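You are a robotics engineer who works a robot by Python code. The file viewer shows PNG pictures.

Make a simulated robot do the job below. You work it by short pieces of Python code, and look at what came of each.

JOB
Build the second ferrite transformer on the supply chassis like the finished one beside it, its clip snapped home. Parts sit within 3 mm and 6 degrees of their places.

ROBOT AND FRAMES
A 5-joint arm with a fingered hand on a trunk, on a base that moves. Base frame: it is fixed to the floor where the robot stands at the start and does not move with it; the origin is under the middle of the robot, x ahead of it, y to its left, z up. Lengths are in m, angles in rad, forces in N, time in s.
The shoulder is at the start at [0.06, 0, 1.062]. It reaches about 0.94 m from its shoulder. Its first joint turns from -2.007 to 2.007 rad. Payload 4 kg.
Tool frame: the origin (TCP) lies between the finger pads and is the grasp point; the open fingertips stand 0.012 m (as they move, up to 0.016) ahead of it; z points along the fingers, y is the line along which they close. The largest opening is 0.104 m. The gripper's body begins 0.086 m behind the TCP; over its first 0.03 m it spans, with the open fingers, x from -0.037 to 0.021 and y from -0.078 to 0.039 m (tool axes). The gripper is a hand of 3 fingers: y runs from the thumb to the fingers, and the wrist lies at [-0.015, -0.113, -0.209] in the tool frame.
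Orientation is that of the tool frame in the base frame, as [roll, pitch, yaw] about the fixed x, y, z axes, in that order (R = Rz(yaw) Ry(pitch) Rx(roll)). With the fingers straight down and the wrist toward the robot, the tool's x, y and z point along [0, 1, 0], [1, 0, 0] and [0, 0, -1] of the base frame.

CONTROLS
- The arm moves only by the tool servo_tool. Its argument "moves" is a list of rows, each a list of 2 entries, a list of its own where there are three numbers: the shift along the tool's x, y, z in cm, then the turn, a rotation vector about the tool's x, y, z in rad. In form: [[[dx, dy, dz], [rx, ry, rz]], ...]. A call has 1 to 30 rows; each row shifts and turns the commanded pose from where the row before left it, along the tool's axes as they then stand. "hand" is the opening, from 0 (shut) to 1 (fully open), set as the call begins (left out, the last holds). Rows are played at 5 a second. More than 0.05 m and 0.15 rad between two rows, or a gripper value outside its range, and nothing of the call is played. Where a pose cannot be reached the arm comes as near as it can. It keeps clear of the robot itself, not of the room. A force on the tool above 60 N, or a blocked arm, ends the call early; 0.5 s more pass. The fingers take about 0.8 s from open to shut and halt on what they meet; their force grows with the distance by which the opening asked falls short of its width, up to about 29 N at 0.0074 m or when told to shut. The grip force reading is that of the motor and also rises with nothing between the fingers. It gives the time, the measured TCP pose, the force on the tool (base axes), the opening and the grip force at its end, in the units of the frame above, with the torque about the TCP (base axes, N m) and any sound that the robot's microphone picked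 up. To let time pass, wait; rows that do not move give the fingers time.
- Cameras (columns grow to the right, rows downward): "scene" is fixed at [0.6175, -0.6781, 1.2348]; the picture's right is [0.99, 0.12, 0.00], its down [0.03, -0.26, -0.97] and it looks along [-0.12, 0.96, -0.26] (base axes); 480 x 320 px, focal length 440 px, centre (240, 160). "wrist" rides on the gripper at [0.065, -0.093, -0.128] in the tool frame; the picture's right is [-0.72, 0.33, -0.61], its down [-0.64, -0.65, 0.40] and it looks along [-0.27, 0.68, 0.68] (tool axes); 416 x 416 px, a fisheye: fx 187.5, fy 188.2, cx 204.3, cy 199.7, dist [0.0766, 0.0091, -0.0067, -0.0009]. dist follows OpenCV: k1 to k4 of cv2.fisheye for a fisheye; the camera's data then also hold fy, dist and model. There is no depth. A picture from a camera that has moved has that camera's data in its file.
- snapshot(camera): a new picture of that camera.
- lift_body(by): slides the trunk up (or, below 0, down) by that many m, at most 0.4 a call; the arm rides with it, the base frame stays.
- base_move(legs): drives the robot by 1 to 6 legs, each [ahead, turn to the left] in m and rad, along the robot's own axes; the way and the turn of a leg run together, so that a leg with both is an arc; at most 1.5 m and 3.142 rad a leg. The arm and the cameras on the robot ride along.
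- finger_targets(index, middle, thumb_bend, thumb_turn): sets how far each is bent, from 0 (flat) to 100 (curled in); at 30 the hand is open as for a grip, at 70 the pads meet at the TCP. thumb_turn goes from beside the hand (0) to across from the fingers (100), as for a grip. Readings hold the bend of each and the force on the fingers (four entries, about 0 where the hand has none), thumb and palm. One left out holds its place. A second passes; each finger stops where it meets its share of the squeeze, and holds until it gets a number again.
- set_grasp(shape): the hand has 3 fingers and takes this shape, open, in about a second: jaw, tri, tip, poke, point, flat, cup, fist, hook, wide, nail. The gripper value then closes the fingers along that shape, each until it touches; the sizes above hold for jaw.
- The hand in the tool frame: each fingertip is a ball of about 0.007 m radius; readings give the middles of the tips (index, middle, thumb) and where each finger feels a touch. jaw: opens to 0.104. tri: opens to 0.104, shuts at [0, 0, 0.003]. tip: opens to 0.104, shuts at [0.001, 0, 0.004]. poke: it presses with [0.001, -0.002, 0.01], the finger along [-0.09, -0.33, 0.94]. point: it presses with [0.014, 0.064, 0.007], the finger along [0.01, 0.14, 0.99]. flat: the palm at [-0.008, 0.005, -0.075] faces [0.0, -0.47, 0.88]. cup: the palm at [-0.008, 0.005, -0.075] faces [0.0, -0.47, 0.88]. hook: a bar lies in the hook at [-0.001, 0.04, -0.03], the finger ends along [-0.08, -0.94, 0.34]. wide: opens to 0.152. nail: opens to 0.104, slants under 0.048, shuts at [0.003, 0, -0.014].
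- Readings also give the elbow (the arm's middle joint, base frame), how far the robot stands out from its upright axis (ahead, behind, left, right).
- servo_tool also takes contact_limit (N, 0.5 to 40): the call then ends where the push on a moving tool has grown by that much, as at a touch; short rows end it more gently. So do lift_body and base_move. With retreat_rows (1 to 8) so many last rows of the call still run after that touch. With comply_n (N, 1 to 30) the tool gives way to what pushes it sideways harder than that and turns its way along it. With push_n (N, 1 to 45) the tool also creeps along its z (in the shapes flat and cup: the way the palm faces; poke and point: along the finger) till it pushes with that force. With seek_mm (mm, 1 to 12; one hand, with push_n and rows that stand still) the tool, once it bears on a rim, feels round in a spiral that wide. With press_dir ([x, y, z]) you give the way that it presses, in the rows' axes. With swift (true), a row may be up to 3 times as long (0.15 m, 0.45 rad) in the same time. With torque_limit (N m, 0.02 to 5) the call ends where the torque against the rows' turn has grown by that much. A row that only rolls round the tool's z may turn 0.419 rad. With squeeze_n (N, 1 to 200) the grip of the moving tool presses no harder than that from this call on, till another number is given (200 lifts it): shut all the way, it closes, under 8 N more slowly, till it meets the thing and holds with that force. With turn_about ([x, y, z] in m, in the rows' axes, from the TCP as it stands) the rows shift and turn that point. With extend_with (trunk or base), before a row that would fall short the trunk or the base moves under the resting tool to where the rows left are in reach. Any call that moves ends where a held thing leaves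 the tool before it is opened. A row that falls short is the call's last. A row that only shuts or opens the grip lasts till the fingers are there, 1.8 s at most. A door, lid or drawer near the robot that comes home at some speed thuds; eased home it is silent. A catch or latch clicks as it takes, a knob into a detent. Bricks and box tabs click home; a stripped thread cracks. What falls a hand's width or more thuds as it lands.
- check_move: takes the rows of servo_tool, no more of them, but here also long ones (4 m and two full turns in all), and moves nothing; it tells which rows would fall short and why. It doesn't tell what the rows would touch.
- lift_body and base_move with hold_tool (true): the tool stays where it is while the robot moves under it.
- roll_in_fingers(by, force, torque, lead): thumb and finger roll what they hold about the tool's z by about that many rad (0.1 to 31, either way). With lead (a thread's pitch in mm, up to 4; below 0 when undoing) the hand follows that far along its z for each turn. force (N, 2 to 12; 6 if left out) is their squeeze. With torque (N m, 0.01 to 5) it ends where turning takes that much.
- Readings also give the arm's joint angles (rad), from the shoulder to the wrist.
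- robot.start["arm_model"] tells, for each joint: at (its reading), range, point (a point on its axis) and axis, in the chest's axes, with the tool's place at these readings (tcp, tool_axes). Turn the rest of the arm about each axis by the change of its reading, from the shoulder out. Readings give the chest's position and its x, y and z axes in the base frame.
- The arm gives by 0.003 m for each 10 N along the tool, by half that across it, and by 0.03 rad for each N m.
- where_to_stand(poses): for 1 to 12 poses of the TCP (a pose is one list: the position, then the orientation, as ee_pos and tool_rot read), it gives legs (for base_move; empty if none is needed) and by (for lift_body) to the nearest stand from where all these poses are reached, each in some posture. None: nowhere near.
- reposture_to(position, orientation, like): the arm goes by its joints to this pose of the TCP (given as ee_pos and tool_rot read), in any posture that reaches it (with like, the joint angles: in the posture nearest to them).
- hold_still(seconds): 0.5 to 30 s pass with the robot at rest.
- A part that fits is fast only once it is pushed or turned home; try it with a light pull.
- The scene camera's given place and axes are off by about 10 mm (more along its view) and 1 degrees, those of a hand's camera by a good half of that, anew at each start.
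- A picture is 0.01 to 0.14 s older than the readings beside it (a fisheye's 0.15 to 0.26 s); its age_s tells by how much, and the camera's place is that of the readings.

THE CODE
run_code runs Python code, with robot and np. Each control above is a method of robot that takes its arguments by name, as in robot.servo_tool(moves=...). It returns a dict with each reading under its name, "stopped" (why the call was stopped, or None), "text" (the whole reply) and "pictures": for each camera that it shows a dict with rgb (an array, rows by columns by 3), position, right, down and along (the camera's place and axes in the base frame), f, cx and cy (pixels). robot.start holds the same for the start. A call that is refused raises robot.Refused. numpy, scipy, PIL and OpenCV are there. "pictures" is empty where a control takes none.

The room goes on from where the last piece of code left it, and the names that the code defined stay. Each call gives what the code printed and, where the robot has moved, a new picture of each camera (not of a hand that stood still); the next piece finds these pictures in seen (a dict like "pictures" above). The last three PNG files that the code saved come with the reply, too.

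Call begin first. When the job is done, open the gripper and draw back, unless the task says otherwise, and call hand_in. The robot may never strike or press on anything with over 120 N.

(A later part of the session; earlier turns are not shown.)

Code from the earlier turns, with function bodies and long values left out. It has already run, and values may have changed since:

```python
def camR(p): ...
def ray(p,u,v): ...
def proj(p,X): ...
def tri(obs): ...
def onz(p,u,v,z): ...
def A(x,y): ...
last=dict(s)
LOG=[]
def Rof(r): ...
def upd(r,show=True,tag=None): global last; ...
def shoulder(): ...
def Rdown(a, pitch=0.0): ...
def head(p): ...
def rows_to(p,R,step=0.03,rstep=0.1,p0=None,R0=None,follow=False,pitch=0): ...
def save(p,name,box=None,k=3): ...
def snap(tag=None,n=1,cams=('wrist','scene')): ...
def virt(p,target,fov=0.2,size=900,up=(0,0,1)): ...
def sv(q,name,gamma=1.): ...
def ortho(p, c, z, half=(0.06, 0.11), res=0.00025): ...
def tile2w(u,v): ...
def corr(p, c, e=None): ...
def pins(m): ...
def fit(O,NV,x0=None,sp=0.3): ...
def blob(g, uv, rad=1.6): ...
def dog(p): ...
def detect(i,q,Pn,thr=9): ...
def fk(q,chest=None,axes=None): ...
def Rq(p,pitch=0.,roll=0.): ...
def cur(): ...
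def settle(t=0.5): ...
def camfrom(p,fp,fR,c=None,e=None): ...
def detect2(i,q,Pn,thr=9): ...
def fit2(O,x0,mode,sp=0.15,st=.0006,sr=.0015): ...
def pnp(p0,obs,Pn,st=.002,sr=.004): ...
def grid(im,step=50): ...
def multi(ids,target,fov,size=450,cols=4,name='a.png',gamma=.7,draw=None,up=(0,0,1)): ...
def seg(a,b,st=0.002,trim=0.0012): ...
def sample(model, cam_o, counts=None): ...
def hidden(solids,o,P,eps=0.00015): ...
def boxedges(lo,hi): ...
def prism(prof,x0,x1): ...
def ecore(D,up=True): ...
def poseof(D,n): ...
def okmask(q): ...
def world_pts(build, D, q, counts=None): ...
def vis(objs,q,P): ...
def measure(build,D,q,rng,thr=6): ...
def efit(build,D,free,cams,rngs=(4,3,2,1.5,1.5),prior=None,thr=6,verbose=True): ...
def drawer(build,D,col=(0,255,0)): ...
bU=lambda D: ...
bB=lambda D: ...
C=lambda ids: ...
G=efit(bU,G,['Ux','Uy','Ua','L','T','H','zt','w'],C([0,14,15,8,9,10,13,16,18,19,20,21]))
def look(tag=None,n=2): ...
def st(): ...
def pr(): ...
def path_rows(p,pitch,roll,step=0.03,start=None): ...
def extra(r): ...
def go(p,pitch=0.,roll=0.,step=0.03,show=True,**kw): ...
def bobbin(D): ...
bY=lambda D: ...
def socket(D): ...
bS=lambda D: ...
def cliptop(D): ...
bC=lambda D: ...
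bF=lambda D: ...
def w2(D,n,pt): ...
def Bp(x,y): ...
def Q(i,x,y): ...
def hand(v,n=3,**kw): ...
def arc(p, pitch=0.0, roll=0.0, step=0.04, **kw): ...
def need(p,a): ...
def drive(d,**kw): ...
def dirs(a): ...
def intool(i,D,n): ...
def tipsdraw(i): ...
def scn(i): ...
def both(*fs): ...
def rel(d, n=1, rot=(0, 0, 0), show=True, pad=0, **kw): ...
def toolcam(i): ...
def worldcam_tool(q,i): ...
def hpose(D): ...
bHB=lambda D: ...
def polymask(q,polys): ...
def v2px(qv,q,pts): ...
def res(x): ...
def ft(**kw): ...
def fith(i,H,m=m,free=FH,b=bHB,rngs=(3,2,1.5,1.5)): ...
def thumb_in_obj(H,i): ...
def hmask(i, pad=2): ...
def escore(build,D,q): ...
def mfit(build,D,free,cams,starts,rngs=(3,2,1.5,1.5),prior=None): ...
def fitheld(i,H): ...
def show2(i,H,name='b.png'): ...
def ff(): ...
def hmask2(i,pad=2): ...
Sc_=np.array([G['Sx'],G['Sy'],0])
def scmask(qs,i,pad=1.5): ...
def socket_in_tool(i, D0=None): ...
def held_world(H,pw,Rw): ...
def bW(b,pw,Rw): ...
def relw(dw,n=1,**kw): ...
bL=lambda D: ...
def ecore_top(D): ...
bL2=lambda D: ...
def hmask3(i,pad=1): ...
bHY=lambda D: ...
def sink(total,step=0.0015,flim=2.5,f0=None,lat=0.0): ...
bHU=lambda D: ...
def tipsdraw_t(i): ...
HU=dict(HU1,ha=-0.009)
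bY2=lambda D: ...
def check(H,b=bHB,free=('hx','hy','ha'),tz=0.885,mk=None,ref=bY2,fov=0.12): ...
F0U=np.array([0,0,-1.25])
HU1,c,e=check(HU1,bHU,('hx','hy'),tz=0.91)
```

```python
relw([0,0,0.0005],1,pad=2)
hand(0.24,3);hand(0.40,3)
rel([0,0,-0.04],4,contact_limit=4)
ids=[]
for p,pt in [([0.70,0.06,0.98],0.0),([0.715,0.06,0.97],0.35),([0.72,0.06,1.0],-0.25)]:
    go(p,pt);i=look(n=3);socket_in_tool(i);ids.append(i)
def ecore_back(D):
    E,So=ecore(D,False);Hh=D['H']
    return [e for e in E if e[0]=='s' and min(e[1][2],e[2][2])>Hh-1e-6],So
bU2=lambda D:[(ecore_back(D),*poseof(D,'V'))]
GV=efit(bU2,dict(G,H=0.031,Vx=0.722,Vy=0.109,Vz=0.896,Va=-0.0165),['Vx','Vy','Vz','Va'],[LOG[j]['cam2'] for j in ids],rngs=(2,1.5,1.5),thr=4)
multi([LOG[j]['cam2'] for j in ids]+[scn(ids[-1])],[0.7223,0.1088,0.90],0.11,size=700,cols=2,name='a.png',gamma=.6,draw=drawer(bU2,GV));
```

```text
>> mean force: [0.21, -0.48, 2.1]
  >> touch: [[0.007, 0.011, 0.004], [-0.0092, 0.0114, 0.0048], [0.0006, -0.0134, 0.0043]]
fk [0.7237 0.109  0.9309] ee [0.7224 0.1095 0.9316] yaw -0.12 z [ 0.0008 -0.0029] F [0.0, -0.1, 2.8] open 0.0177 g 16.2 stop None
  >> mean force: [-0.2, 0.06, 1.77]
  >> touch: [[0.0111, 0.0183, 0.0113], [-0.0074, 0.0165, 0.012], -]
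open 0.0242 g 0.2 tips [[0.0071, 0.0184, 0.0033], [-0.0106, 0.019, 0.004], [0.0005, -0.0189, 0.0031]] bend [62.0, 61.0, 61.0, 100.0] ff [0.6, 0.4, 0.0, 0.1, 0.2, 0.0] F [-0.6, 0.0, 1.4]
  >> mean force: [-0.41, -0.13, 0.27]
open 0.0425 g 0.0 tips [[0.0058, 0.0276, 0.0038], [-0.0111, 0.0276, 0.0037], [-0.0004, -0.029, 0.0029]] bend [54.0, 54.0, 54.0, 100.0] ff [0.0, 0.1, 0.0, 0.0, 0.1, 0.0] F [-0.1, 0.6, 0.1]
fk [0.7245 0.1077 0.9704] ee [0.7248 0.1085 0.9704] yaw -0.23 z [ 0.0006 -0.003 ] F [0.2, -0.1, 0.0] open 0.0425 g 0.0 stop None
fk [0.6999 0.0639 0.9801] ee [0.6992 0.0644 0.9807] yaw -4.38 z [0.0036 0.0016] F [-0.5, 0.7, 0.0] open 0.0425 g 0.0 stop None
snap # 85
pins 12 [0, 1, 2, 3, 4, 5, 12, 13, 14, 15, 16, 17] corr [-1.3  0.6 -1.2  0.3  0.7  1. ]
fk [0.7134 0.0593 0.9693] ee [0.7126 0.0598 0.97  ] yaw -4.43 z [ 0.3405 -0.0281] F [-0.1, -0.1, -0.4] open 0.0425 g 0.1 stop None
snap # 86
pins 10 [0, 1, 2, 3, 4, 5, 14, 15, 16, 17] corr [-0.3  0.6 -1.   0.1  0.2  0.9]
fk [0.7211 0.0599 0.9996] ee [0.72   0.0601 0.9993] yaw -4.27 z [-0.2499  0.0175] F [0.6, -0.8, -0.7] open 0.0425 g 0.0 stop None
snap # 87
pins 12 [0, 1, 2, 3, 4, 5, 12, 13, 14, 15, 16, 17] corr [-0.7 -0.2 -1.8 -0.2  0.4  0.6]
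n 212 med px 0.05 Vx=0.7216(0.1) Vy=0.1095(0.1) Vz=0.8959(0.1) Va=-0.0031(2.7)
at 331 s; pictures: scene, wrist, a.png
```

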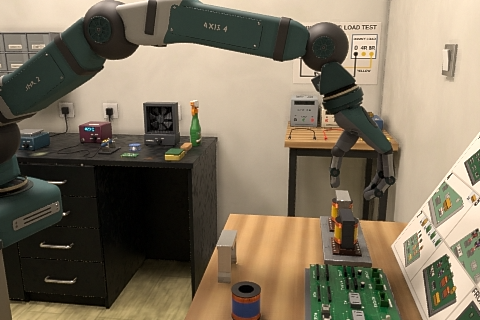

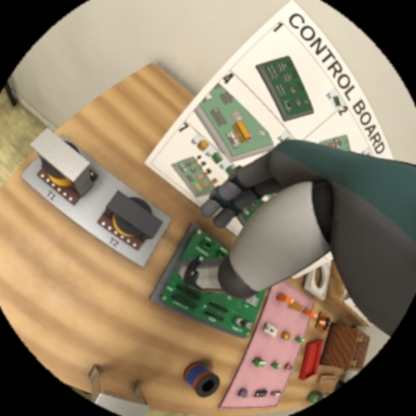

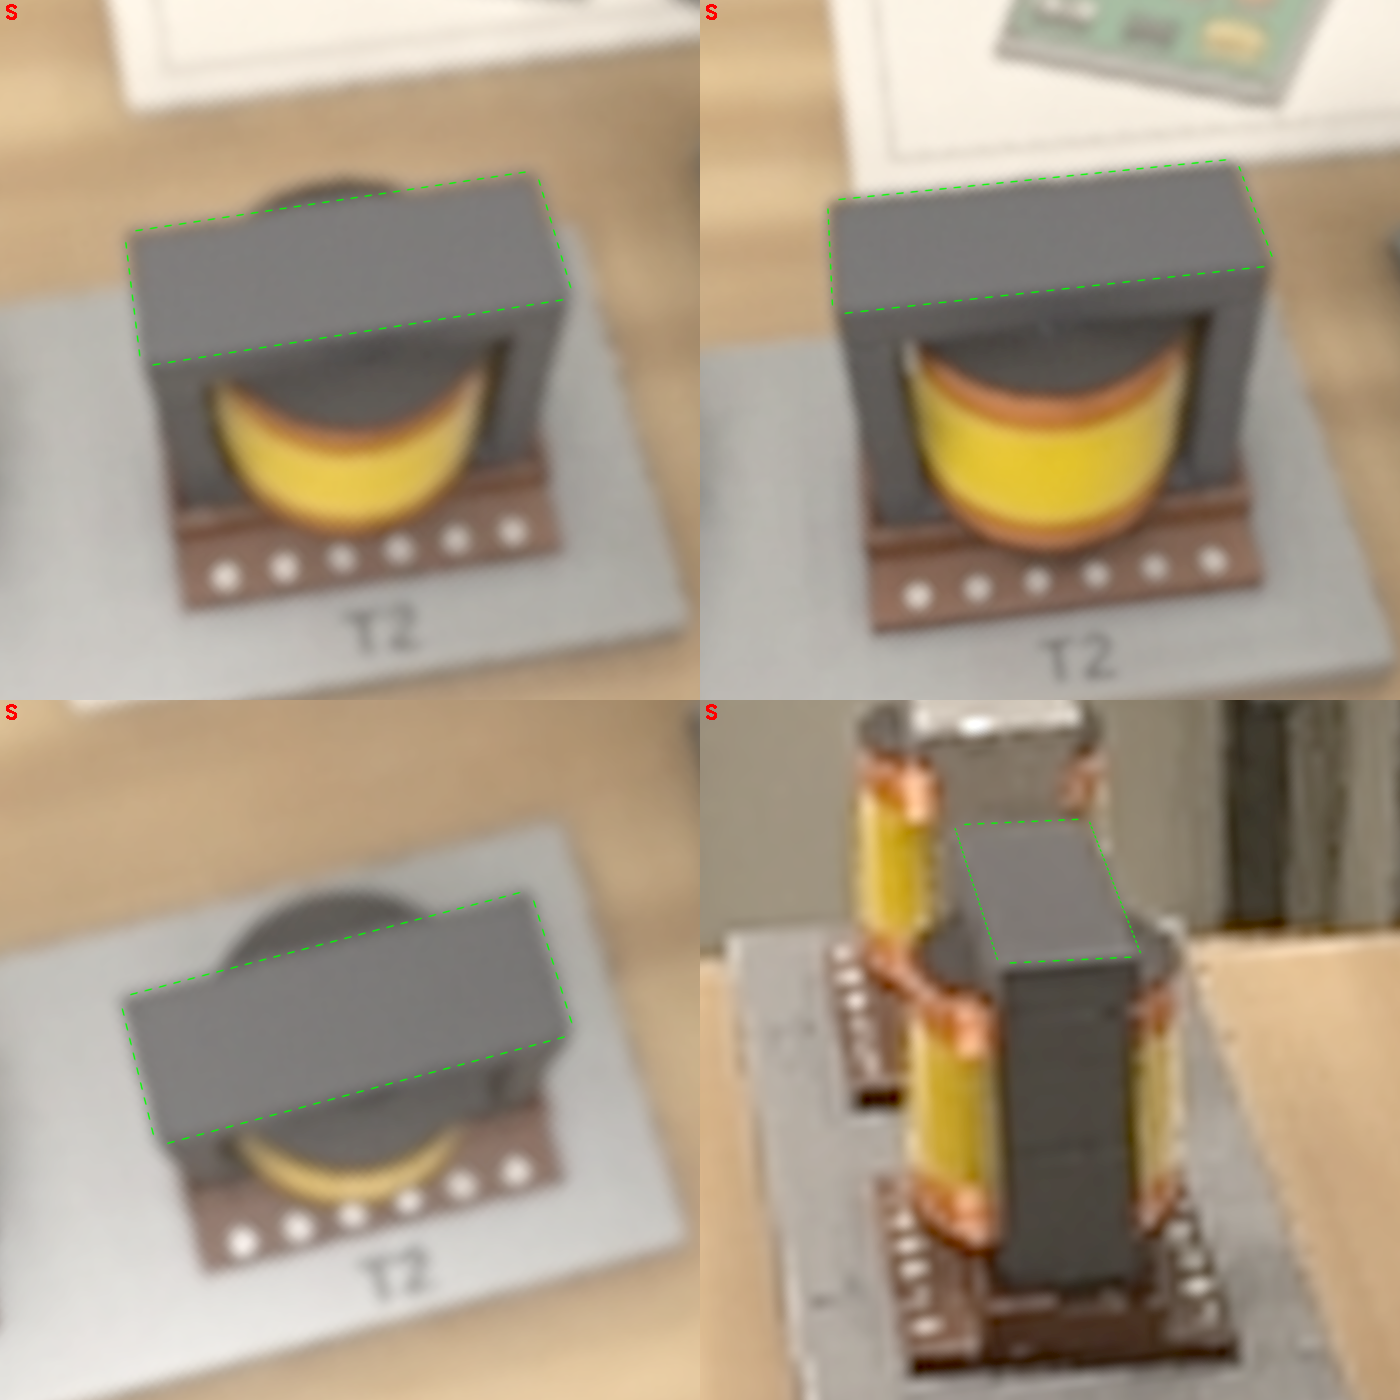

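```python
go([0.66,0.08,1.0],0)
Cc=np.array([G['Cx'],G['Cy'],0]);d,rr=need(Cc,G['Ca']);print(d,rr)
drive(d);print(head(Cc))
go([0.54,-0.06,0.99],0.3);ids=[]
go([0.53,-0.06,0.94],0.65,step=0.015,contact_limit=4);ids.append(look(n=3))
go([0.51,-0.055,0.935],0.9,step=0.015,contact_limit=4);ids.append(look(n=3))
multi(ids,[0.51,0.0136,0.882],0.11,size=850,cols=2,name='a.png',gamma=1.2,draw=drawer(bC,G));print(last['joint angles'])
```

```text
fk [0.6595 0.08   0.9989] ee [0.6589 0.0819 0.9988] yaw -3.13 z [0.0014 0.0012] F [0.2, -0.1, -0.2] open 0.0424 g 0.0 stop None
-0.09984533252420189 0.5071268059570258
chest [-0.0145, -0.0553, 1.0616] heading 74.28205455646109 [-0.0111, -0.0571, 1.296] None
fk [ 0.632  -0.0168  0.9995] ee [ 0.6314 -0.0167  0.9999] yaw -3.22 z [0.0006 0.0009] F [-0.4, 0.1, 0.9] open 0.0424 g 0.0 stop None
-0.007665510936122871
fk [ 0.5403 -0.0604  0.9907] ee [ 0.5407 -0.0614  0.9898] yaw -8.12 z [ 0.2964 -0.044 ] F [0.1, 0.1, 0.4] open 0.0424 g 0.1 stop None
fk [ 0.5277 -0.0602  0.939 ] ee [ 0.5283 -0.0602  0.9388] yaw -8.28 z [ 0.592  -0.0885] F [0.7, 0.1, 0.4] open 0.0424 g 0.1 stop None
snap # 88
fk [ 0.5106 -0.0538  0.9352] ee [ 0.5116 -0.0547  0.9364] yaw -8.52 z [ 0.7792 -0.105 ] F [-0.4, 0.6, 0.5] open 0.0424 g 0.2 stop None
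snap # 89
[1.436, 0.574, 0.0, 2.499, 0.0, -1.482, 0.007]
at 340 s; pictures: scene, wrist, a.png
```

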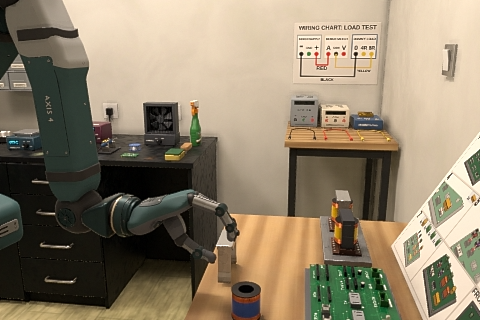

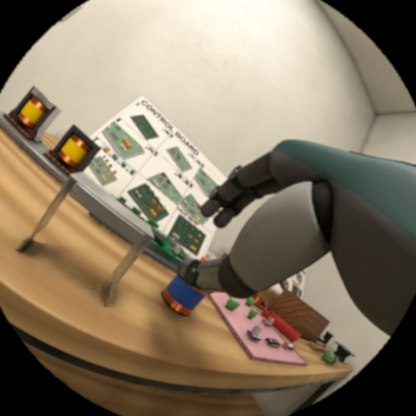

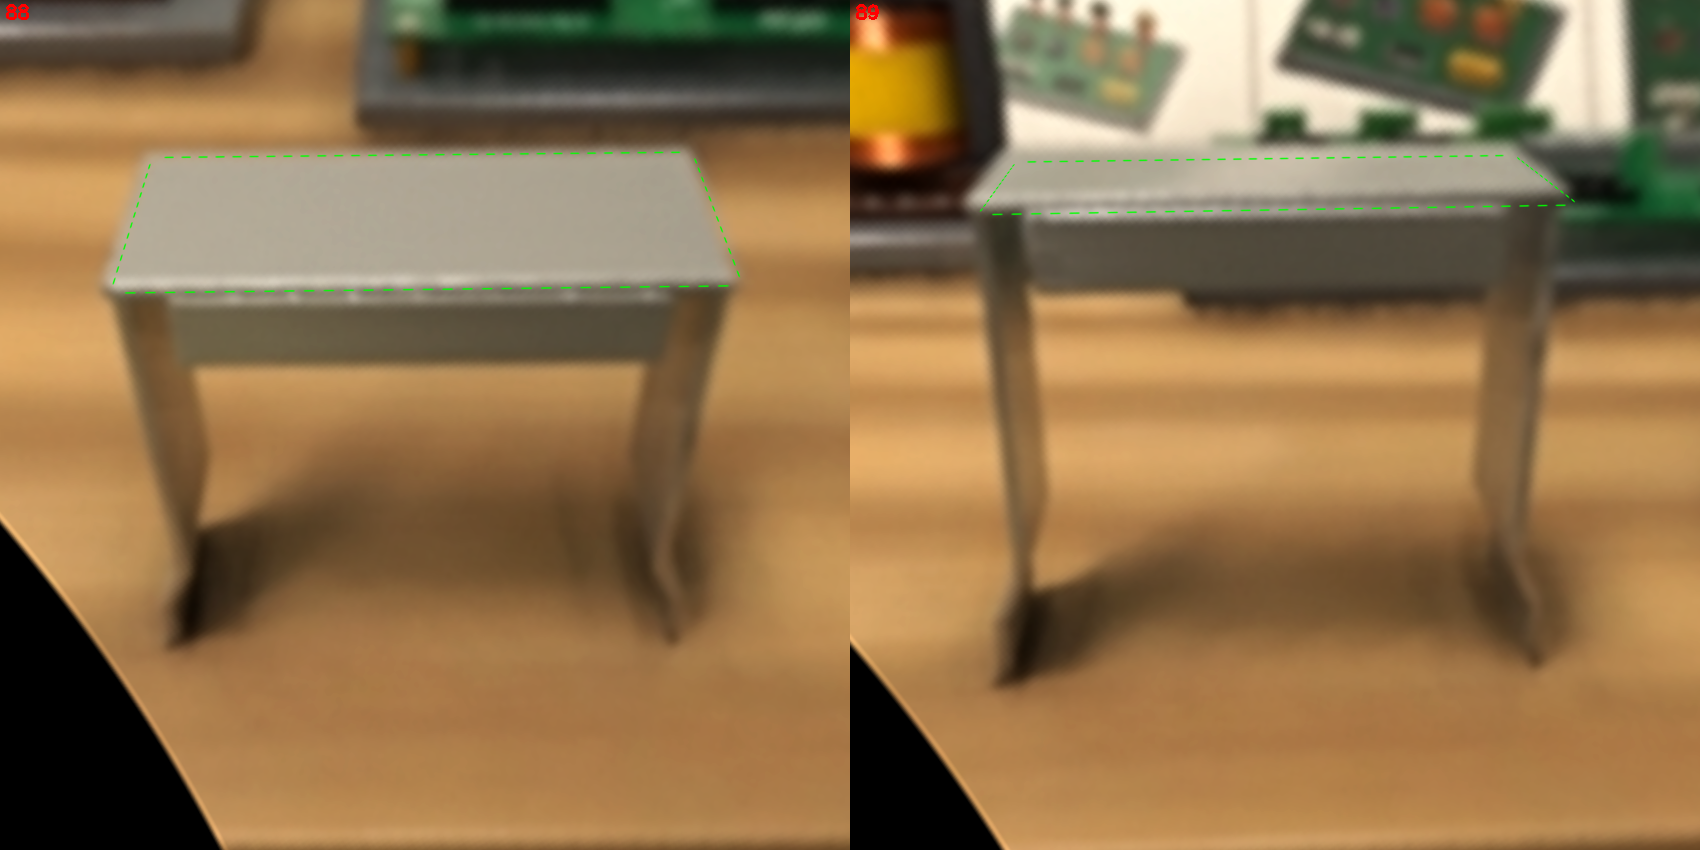

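```python
def clip(D):
    t,l,h=D['cw']/2,D['cl']/2,D['ch'];th=0.0013;lw=D['clw']/2;ll=D['cll']/2;ld=D['cld'];fo=D['cfo'];z1=D['cz1'];z2=D['cz2'];A_=np.array
    E=[seg([-t,-l,h],[t,-l,h]),seg([-t,l,h],[t,l,h]),seg([-t,-l,h],[-t,l,h]),seg([t,-l,h],[t,l,h])]
    So=[('b',A_([-t,-l,h-th]),A_([t,l,h]))]
    for sx in(-1,1):
        E+=[seg([sx*t,-ll,h-ld],[sx*t,ll,h-ld]),seg([sx*t,-ll,h-ld],[sx*t,-ll,h-0.002]),seg([sx*t,ll,h-ld],[sx*t,ll,h-0.002])]
        So.append(('b',A_([sx*t,-ll,h-ld]),A_([sx*(t-th),ll,h])))
    for sy in(-1,1):
        y=sy*(l-0.0006);yf=sy*(l-0.0006+fo)
        for sx in(-1,1):
            E+=[seg([sx*lw,y,h-0.002],[sx*lw,y,z1]),seg([sx*lw,y,z1],[sx*lw,yf,z2]),seg([sx*lw,yf,z2],[sx*lw,yf,0])]
        E.append(seg([-lw,yf,0],[lw,yf,0]))
        So+=[('b',A_([-lw,y-0.0004,z1]),A_([lw,y+0.0004,h]))]
    return E,So
G.update(clw=0.022,cll=0.049,cld=0.0105,cfo=0.003,cz1=0.012,cz2=0.006,Cz=0.848)
bCl=lambda D:[(clip(D),*poseof(D,'C'))]
Gs=[]
for j in ids:
    g=efit(bC,G,['Cx','Cy','Cz'],C([j]),rngs=(2,1.5,1.5),prior=dict(Cx=.001,Cy=.002,Cz=.002))
    g=efit(bCl,g,['clw','cll','cld','cfo'],C([j]),rngs=(2,1.5,1.5),thr=4,prior=dict(clw=.002,cfo=.001));Gs.append(g)
multi(ids[:1],[0.51,0.0136,0.882],0.11,size=850,cols=1,name='a.png',gamma=1.,draw=drawer(bCl,Gs[0]))
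go([0.52,-0.05,0.97],0.6,step=0.02);go([0.515,-0.02,0.985],0.0,step=0.02)
hand(0.47,3)
go([Cc[0],Cc[1],0.97],step=0.02)
go([Cc[0],Cc[1],0.94],step=0.01,contact_limit=3.5)
i=look(n=3)
bHC=lambda D:[(clip(D),*hpose(D))];bHCt=lambda D:[(cliptop(D),*hpose(D))]
G.update({k:(Gs[0][k]+Gs[1][k])/2 for k in ['clw','cll','cld','cfo']})
o,Ro=intool(i,G,'C');print(o,Ro)
HC=dict(G,hx=o[0],hy=o[1],hz=o[2]-0.001,hrx=0,hry=0,ha=0)
q=toolcam(i);q['mask']=hmask2(i,1)
HC=efit(bHCt,HC,['hx','hy','ha'],[q],rngs=(3,2,1.5,1.5))
multi([toolcam(i),worldcam_tool(scn(i),i)],[0,0,0.045],0.13,size=700,cols=2,name='b.png',up=(0,0,-1),gamma=.9,draw=both(drawer(bHC,HC),tipsdraw_t(i)));
```

```text
n 89 med px 0.07 Cx=0.5094(0.2) Cy=0.0142(0.1) Cz=0.8491(0.2)
n 170 med px 0.07 clw=0.0243(0.3) cll=0.0519(0.8) cld=0.0104(0.1) cfo=0.0046(0.2)
n 46 med px 0.13 Cx=0.5062(0.5) Cy=0.0125(0.2) Cz=0.8482(0.1)
n 96 med px 0.14 clw=0.0204(1.3) cll=0.0531(1.2) cld=0.0098(0.1) cfo=0.0035(0.2)
fk [ 0.5212 -0.0504  0.9696] ee [ 0.5205 -0.0507  0.9689] yaw -7.15 z [ 0.5591 -0.0758] F [-0.3, 0.0, 0.7] open 0.0424 g 0.2 stop None
fk [ 0.5148 -0.0194  0.9861] ee [ 0.5154 -0.0197  0.9856] yaw -4.24 z [0.0019 0.0017] F [-0.2, -0.2, 1.1] open 0.0424 g 0.1 stop None
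  >> mean force: [0.04, 0.15, 0.05]
open 0.0487 g 0.0 tips [[0.0061, 0.0305, 0.0039], [-0.0107, 0.0321, 0.0044], [-0.0007, -0.0329, 0.0023]] bend [51.0, 51.0, 51.0, 100.0] ff [0.1, 0.1, 0.0, 0.0, 0.0, 0.1] F [-0.9, 0.8, -0.2]
fk [0.5098 0.0133 0.9696] ee [0.5098 0.0124 0.9694] yaw -0.34 z [ 0.0007 -0.0011] F [0.7, -0.3, -0.4] open 0.0488 g 0.1 stop None
fk [0.5105 0.0135 0.9409] ee [0.5112 0.0128 0.9406] yaw -0.43 z [-0.0004  0.    ] F [0.5, -0.4, 0.4] open 0.0488 g 0.1 stop None
snap # 90
[ 0.0001 -0.      0.0929] [[ 0.0005  1.      0.    ]
 [ 1.     -0.0005 -0.0003]
 [-0.0003  0.     -1.    ]]
n 68 med px 0.11 hx=0.0011(0.1) hy=-0.0003(0.1) ha=0.0047(5.0)
at 347 s; pictures: scene, wrist, a.png, b.png
```

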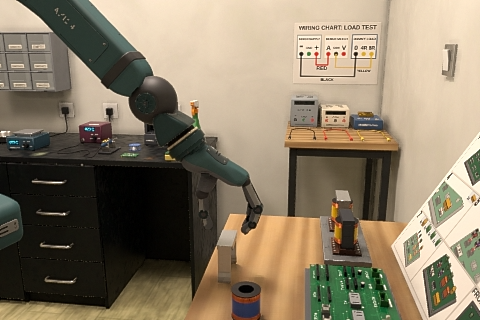

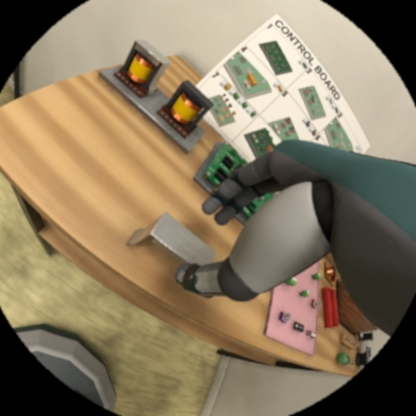

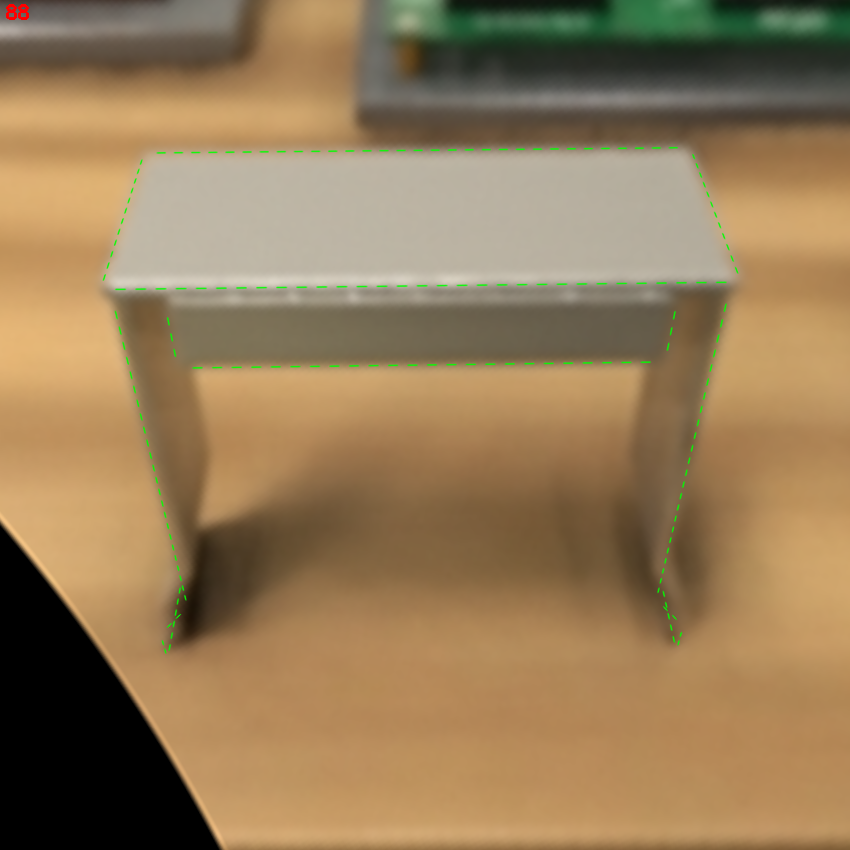

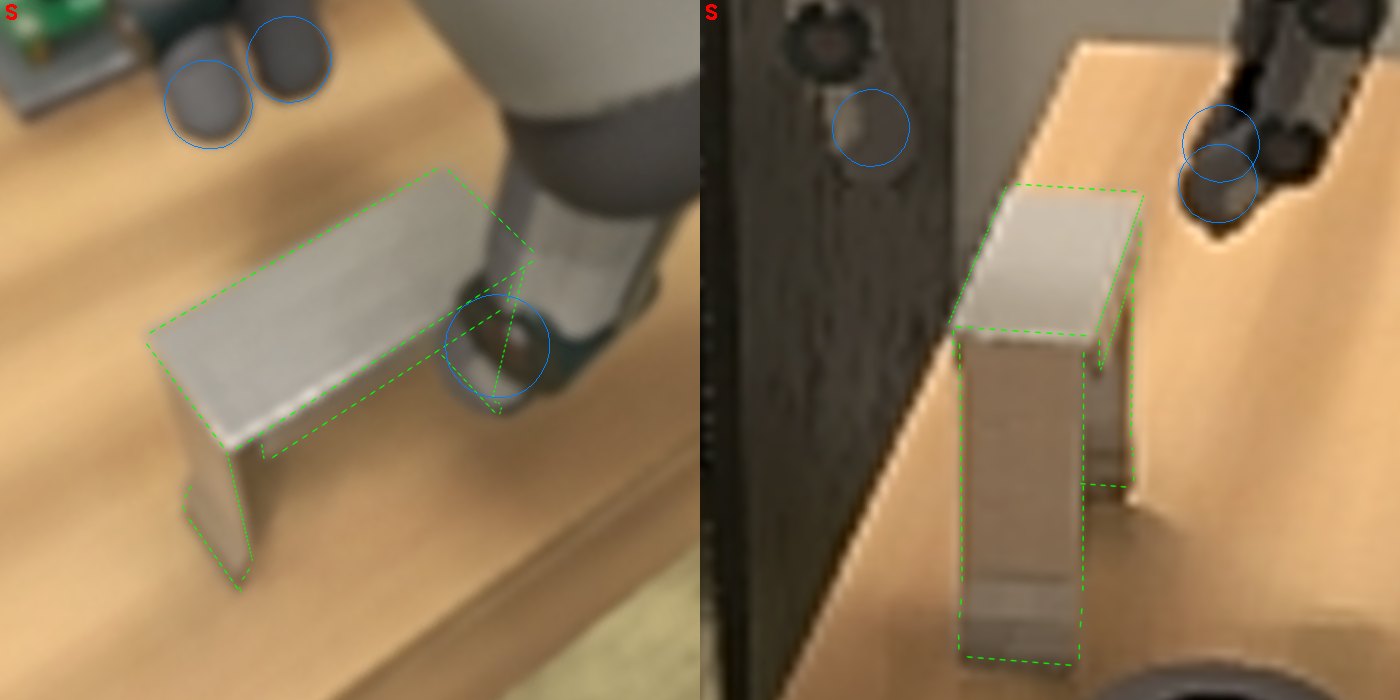

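```python
rel([0.0013,0.0,0.0275],5,contact_limit=3.5)
i=look(n=3);q=toolcam(i);q['mask']=hmask2(i,1)
HC=efit(bHCt,dict(HC,hx=0,hz=0.0645),['hx','hy','hz','ha'],[q],rngs=(3,2,1.5,1.5),prior=dict(hz=0.001))
hand(0.15,n=6,squeeze_n=16);settle(1);ff()
rel([0,0,-0.006],2);settle(1.5);ff();settle(1.5);ff()
i=look(n=3);q=toolcam(i);q['mask']=hmask2(i,1)
HC1=efit(bHCt,HC,['hx','hy','ha'],[q],rngs=(3,2,1.5,1.5))
multi([toolcam(i),worldcam_tool(scn(i),i)],[0,0,0.025],0.13,size=800,cols=2,name='b.png',up=(0,0,-1),gamma=.9,draw=both(drawer(bHC,HC1)));
```

```text
fk [0.5109 0.0155 0.9125] ee [0.5115 0.0145 0.9122] yaw -0.30 z [0.0007 0.0012] F [-0.3, -1.1, -0.2] open 0.0488 g 0.2 stop None
snap # 91
n 56 med px 0.06 hx=0.0005(0.2) hy=-0.0013(0.6) hz=0.0621(0.9) ha=0.0005(7.5)
  >> mean force: [0.12, -0.09, 0.07]
  >> touch: [[0.0059, 0.012, 0.0041], [-0.0116, 0.0114, 0.0033], [0.0007, -0.0138, 0.0034]]
open 0.0215 g 16.2 tips [[0.0062, 0.0163, 0.0043], [-0.0114, 0.0179, 0.0044], [-0.001, -0.0192, 0.0031]] bend [63.0, 62.0, 61.0, 100.0] ff [9.0, 4.7, 0.1, 0.0, 13.7, 0.1] F [-0.2, -0.5, 0.3]
  open 0.0215 g 15.5 tips [[0.0062, 0.0163, 0.0043], [-0.0114, 0.0179, 0.0044], [-0.001, -0.0192, 0.0031]] ff [9.0, 4.8, 0.0, 0.1, 13.7, 0.0] touch [[0.0059, 0.0121, 0.0047], [-0.0113, 0.0117, 0.0044], [0.0, -0.0142, 0.0026]] F [-0.2, -0.07, 0.09]
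  >> touch: [[0.0061, 0.0125, 0.0047], [-0.0102, 0.0125, 0.0037], [0.0008, -0.0136, 0.0033]]
fk [0.5097 0.0145 0.9183] ee [0.5103 0.0137 0.9188] yaw -0.41 z [-0.0002  0.0012] F [-0.3, 0.7, -0.3] open 0.0215 g 16.0 stop None
  open 0.0215 g 15.9 tips [[0.0062, 0.0163, 0.0043], [-0.0114, 0.0179, 0.0044], [-0.001, -0.0192, 0.0031]] ff [8.9, 4.7, 0.0, 0.0, 13.7, 0.0] touch [[0.0055, 0.0119, 0.0037], [-0.0104, 0.0123, 0.0037], [-0.0005, -0.0141, 0.0031]] F [-0.13, 0.08, -0.3]
  open 0.0215 g 16.6 tips [[0.0062, 0.0163, 0.0043], [-0.0114, 0.0179, 0.0044], [-0.001, -0.0192, 0.0031]] ff [9.0, 4.7, 0.0, 0.1, 13.7, 0.1] touch [[0.0059, 0.0117, 0.0038], [-0.0111, 0.012, 0.0042], [0.0004, -0.0144, 0.0031]] F [0.11, -0.03, -0.26]
snap # 92
n 34 med px 0.07 hx=-0.0002(0.1) hy=-0.0023(0.2) ha=-0.0158(11.1)
at 356 s; pictures: scene, wrist, b.png
```

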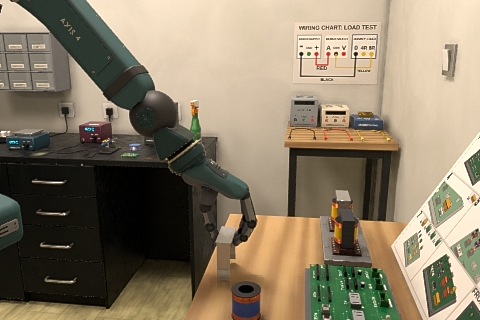

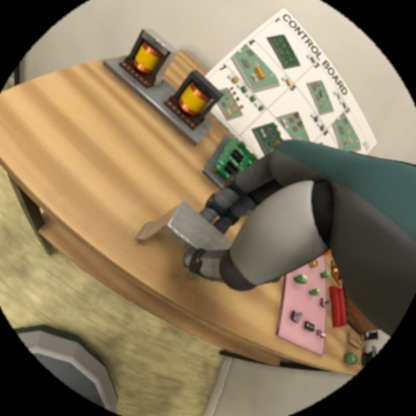

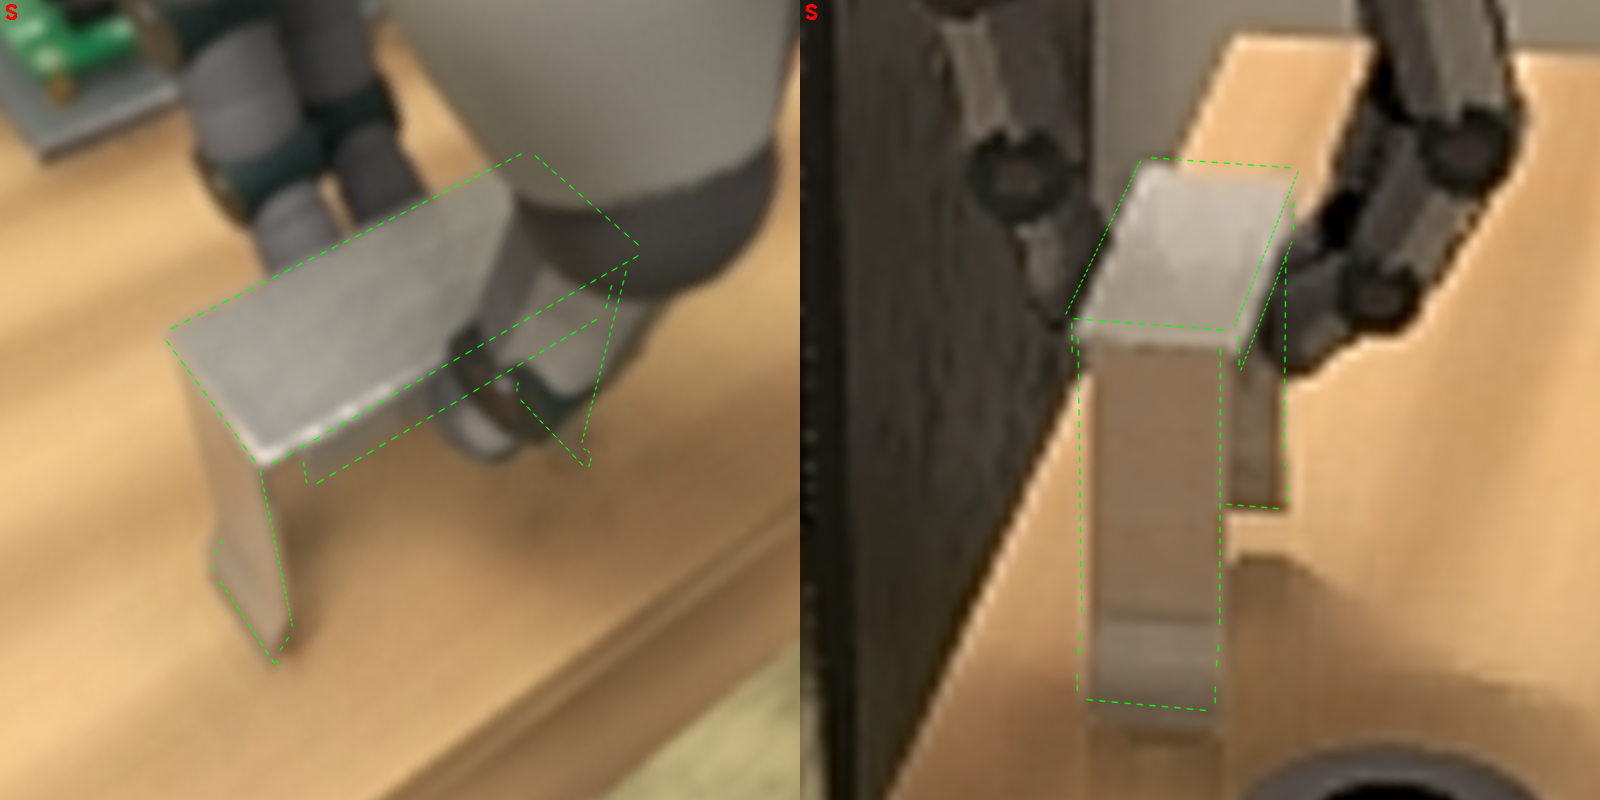

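```python
HC=efit(bHCt,dict(HC1,hz=0.0638,hy=-0.001),['hx','hy','ha'],[q],rngs=(2,1.5,1.5))
p,R=cur();go([p[0],p[1],0.96],step=0.015);go([0.57,0.0,1.0],step=0.02)
tgt_a=-0.008
d,rr=need(Sc_,tgt_a+0.008);print(d,rr)
drive(d);print(head(Sc_))
go([0.58,0.09,0.945],step=0.02)
i=look(n=3);ff();q=toolcam(i);q['mask']=hmask2(i,1)
HC1=efit(bHCt,HC,['hx','hy','ha'],[q],rngs=(2,1.5,1.5))
HC2=efit(bHC,HC1,['hx','hy','ha','hrx','hry'],[q],rngs=(2,1.5,1.5),thr=4)
multi([toolcam(i),worldcam_tool(scn(i),i)],[0,0,0.025],0.13,size=800,cols=2,name='b.png',up=(0,0,-1),gamma=.9,draw=both(drawer(bHC,HC2)));
```

```text
n 35 med px 0.14 hx=-0.0006(0.1) hy=-0.0012(0.2) ha=-0.0140(11.1)
  >> touch: [[0.0062, 0.0124, 0.0031], [-0.0111, 0.0123, 0.0037], [0.0005, -0.0141, 0.0025]]
fk [0.5101 0.0145 0.9604] ee [0.5112 0.0135 0.9608] yaw -0.41 z [-0.0003  0.0012] F [0.0, -0.3, -0.3] open 0.0215 g 16.1 stop None
  >> touch: [[0.0061, 0.0116, 0.0038], [-0.0106, 0.0119, 0.0042], [0.0005, -0.0141, 0.0035]]
fk [0.5709 0.0005 0.9993] ee [ 0.5715 -0.0007  1.0005] yaw -1.69 z [-0.0003  0.    ] F [-0.8, -0.6, -0.1] open 0.0215 g 15.7 stop None
0.09510076875129857 0.6951605637796535
  >> touch: [[0.0062, 0.0115, 0.0044], [-0.0115, 0.0116, 0.0041], [-0.0001, -0.0132, 0.003]]
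chest [0.0107, 0.0362, 1.0609] heading 74.26395600672889 [0.0114, 0.0352, 1.297] None
fk [0.5965 0.0908 0.9988] ee [0.5965 0.0899 1.0009] yaw -1.74 z [ 0.0008 -0.0004] F [-1.0, -0.3, -1.5] open 0.0215 g 16.1 stop None
-0.00021572602671834917
  >> touch: [[0.0056, 0.0121, 0.004], [-0.0106, 0.0116, 0.0044], [0.0003, -0.0135, 0.0032]]
fk [0.5815 0.0911 0.946 ] ee [0.5792 0.0912 0.945 ] yaw -1.71 z [ 0.0036 -0.0019] F [-0.5, 0.1, -0.3] open 0.0215 g 16.1 stop None
snap # 93
  open 0.0215 g 16.3 tips [[0.0062, 0.0163, 0.0043], [-0.0114, 0.0179, 0.0044], [-0.001, -0.0192, 0.0031]] ff [8.9, 4.6, 0.0, 0.1, 13.7, 0.1] touch [[0.0054, 0.0114, 0.0041], [-0.0106, 0.012, 0.0043], [-0.0006, -0.0143, 0.0033]] F [0.04, 0.18, -0.1]
n 34 med px 0.14 hx=-0.0007(0.2) hy=-0.0013(0.2) ha=-0.0226(11.2)
n 91 med px 0.16 hx=0.0005(0.4) hy=0.0006(0.6) ha=0.0003(10.5) hrx=0.0177(5.9) hry=-0.0227(8.0)
at 361 s; pictures: scene, wrist, b.png
```

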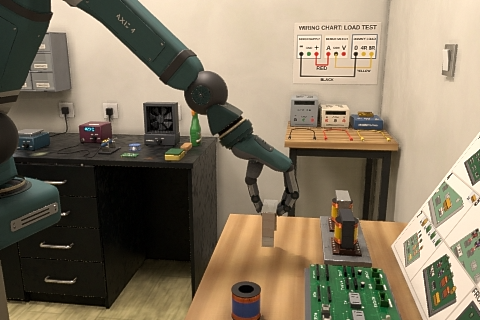

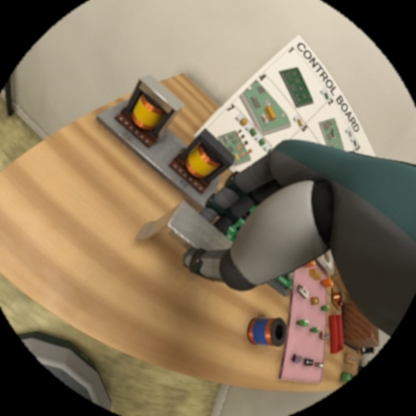

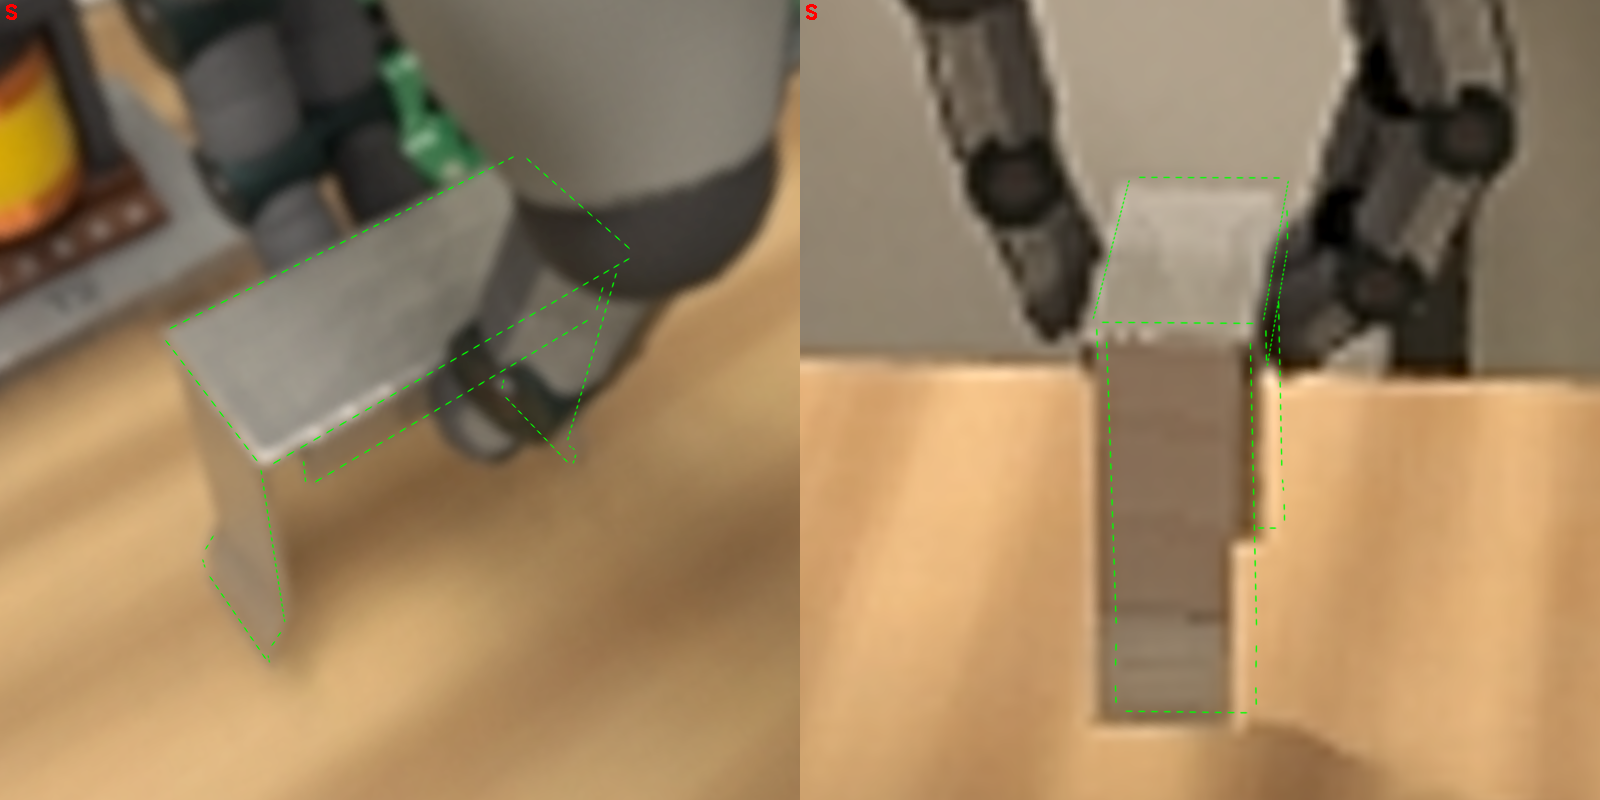

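```python
HC=dict(HC1,ha=-0.008,hx=-0.0006,hy=-0.0012)
go([0.62,0.10,1.012],step=0.025)
go([0.7230,0.1098,1.012],step=0.02)
go([0.7230,0.1098,0.997],step=0.005,contact_limit=3)
G.update(Vx=GV['Vx'],Vy=GV['Vy'],Vz=GV['Vz'],Va=GV['Va']);G['H']=0.031
bV=lambda D:[(ecore(D,False),*poseof(D,'V'))]
HC1,c,e=check(HC,bHC,(),tz=0.945,ref=bV,fov=0.15)
```

```text
>> touch: [[0.006, 0.0118, 0.0038], [-0.0114, 0.0126, 0.0045], [-0.0001, -0.0131, 0.0035]]
fk [0.6191 0.0996 1.0136] ee [0.6192 0.0995 1.0118] yaw -1.06 z [-0.0005  0.0018] F [0.0, 0.1, -0.1] open 0.0215 g 16.0 stop None
  >> touch: [[0.0056, 0.0117, 0.0046], [-0.0111, 0.0116, 0.0041], [-0.0001, -0.0135, 0.0034]]
fk [0.724  0.1084 1.0107] ee [0.7219 0.1084 1.0099] yaw -0.20 z [0.0004 0.0018] F [-0.3, -0.3, -0.4] open 0.0215 g 15.8 stop None
  >> touch: [[0.0061, 0.0121, 0.0043], [-0.0102, 0.0122, 0.0038], [0.0004, -0.0136, 0.003]]
fk [0.7237 0.1095 0.9965] ee [0.723  0.1095 0.9951] yaw 0.19 z [-0.0004 -0.0018] F [-0.8, -0.6, -0.3] open 0.0215 g 16.6 stop None
snap # 94
  open 0.0215 g 16.0 tips [[0.0062, 0.0157, 0.0039], [-0.0114, 0.0179, 0.0044], [-0.001, -0.0192, 0.0031]] ff [9.1, 5.1, 0.0, 0.0, 14.2, 0.1] touch [[0.0061, 0.0126, 0.0038], [-0.0111, 0.0119, 0.0041], [0.0003, -0.0138, 0.003]] F [-0.03, 0.12, -0.73]
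pins 12 [0, 1, 2, 3, 4, 5, 12, 13, 14, 15, 16, 17] corr [-0.7  0.  -1.7 -0.   0.5  1.4]
tool [0.723  0.1097 0.9947] held [0.7218 0.109  0.9309] [-0.0018  0.001  -0.0033] error mm [-0.5  0.2] yaw err 0.0132
at 366 s; pictures: scene, wrist, a.png
```

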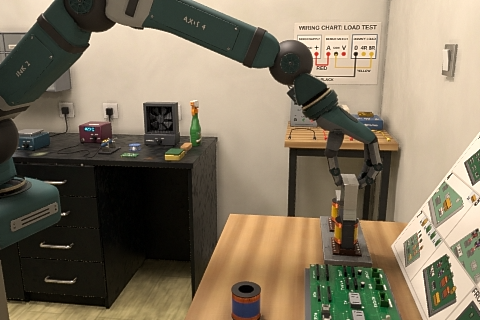

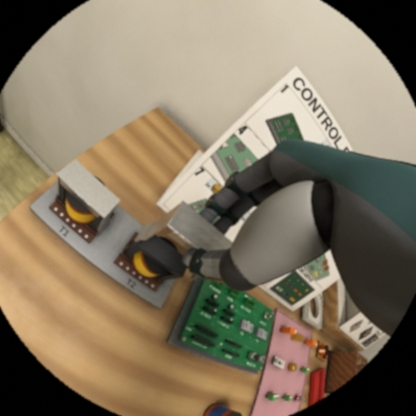

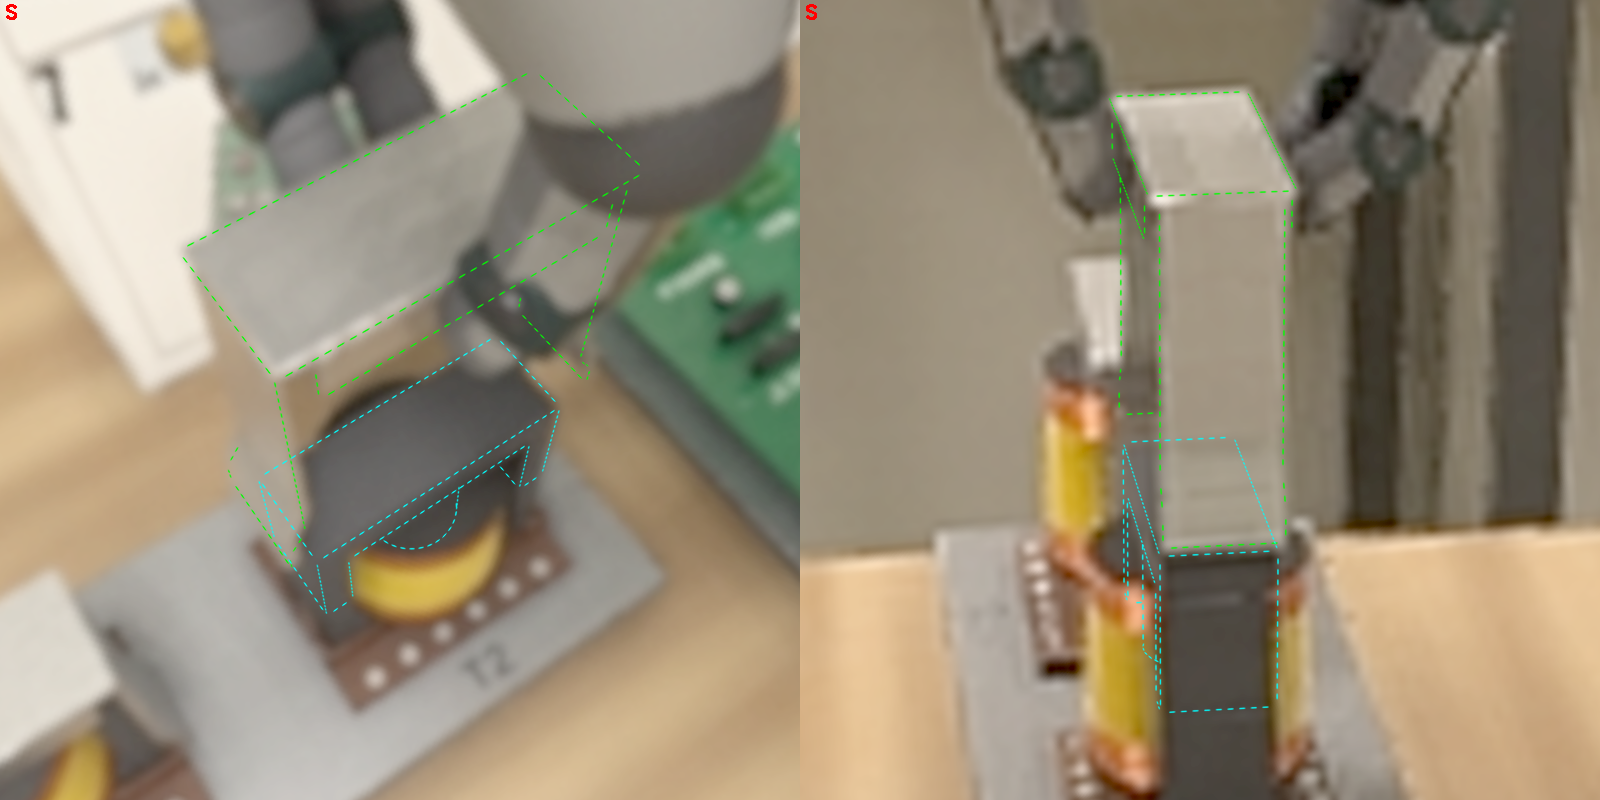

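```python
F0C=np.array([0,0,-0.3])
df=sink(0.024,step=0.002,f0=F0C,flim=2.5)
HC1,c,e=check(HC,bHC,('hx','hy') and (),tz=0.93,ref=bV,fov=0.15)
```

```text
2.0 [0.7226 0.111  0.9938] dF [ 0.1  0.2 -0. ] M [-0.03, 0.01, -0.02]  
4.0 [0.7227 0.111  0.9928] dF [-0.  0.  0.] M [0.01, 0.0, -0.01]  
6.0 [0.7228 0.111  0.9896] dF [-0.2  0.1 -0.3] M [-0.01, 0.0, 0.01]  
8.0 [0.7229 0.111  0.9878] dF [ 0.1  0.3 -0. ] M [0.02, 0.0, 0.01]  
10.0 [0.7234 0.111  0.9858] dF [ 0.1  0.1 -0.2] M [-0.01, -0.03, 0.03]  
12.0 [0.7233 0.111  0.9839] dF [ 0.4  0.3 -0.3] M [0.0, -0.01, 0.03]  
14.0 [0.7236 0.111  0.9815] dF [0.2 0.2 0.1] M [-0.01, 0.0, -0.01]  
16.0 [0.7239 0.111  0.9814] dF [-0.2  0.   0.1] M [-0.01, -0.04, 0.01]  
18.0 [0.7238 0.111  0.9782] dF [-0.  -0.  -0.1] M [0.0, -0.02, 0.0]  
20.0 [0.7243 0.111  0.9772] dF [0.3 0.1 0.1] M [0.0, -0.01, 0.02]  
22.0 [0.7236 0.1096 0.9748] dF [-0.1 -0.1  0.1] M [0.01, 0.0, 0.05]  
24.0 [0.7242 0.1109 0.9738] dF [0.1 0.1 0. ] M [0.0, 0.0, -0.02]  
snap # 95
  open 0.0213 g 15.8 tips [[0.0054, 0.018, 0.0039], [-0.0114, 0.0179, 0.0044], [-0.0002, -0.0191, 0.003]] ff [9.4, 5.0, 0.1, 0.0, 14.5, 0.0] touch [[0.0067, 0.0125, 0.0034], [-0.0116, 0.012, 0.0043], [-0.0004, -0.0142, 0.0034]] F [0.54, -0.19, -0.57]
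pins 12 [0, 1, 2, 3, 4, 5, 12, 13, 14, 15, 16, 17] corr [-1.   0.3 -2.5  0.2  0.6  1.3]
tool [0.7232 0.11   0.9713] held [0.7221 0.1093 0.9075] [-0.0015 -0.     -0.0034] error mm [-0.2  0.5] yaw err 0.0131
at 378 s; pictures: scene, wrist, a.png
```

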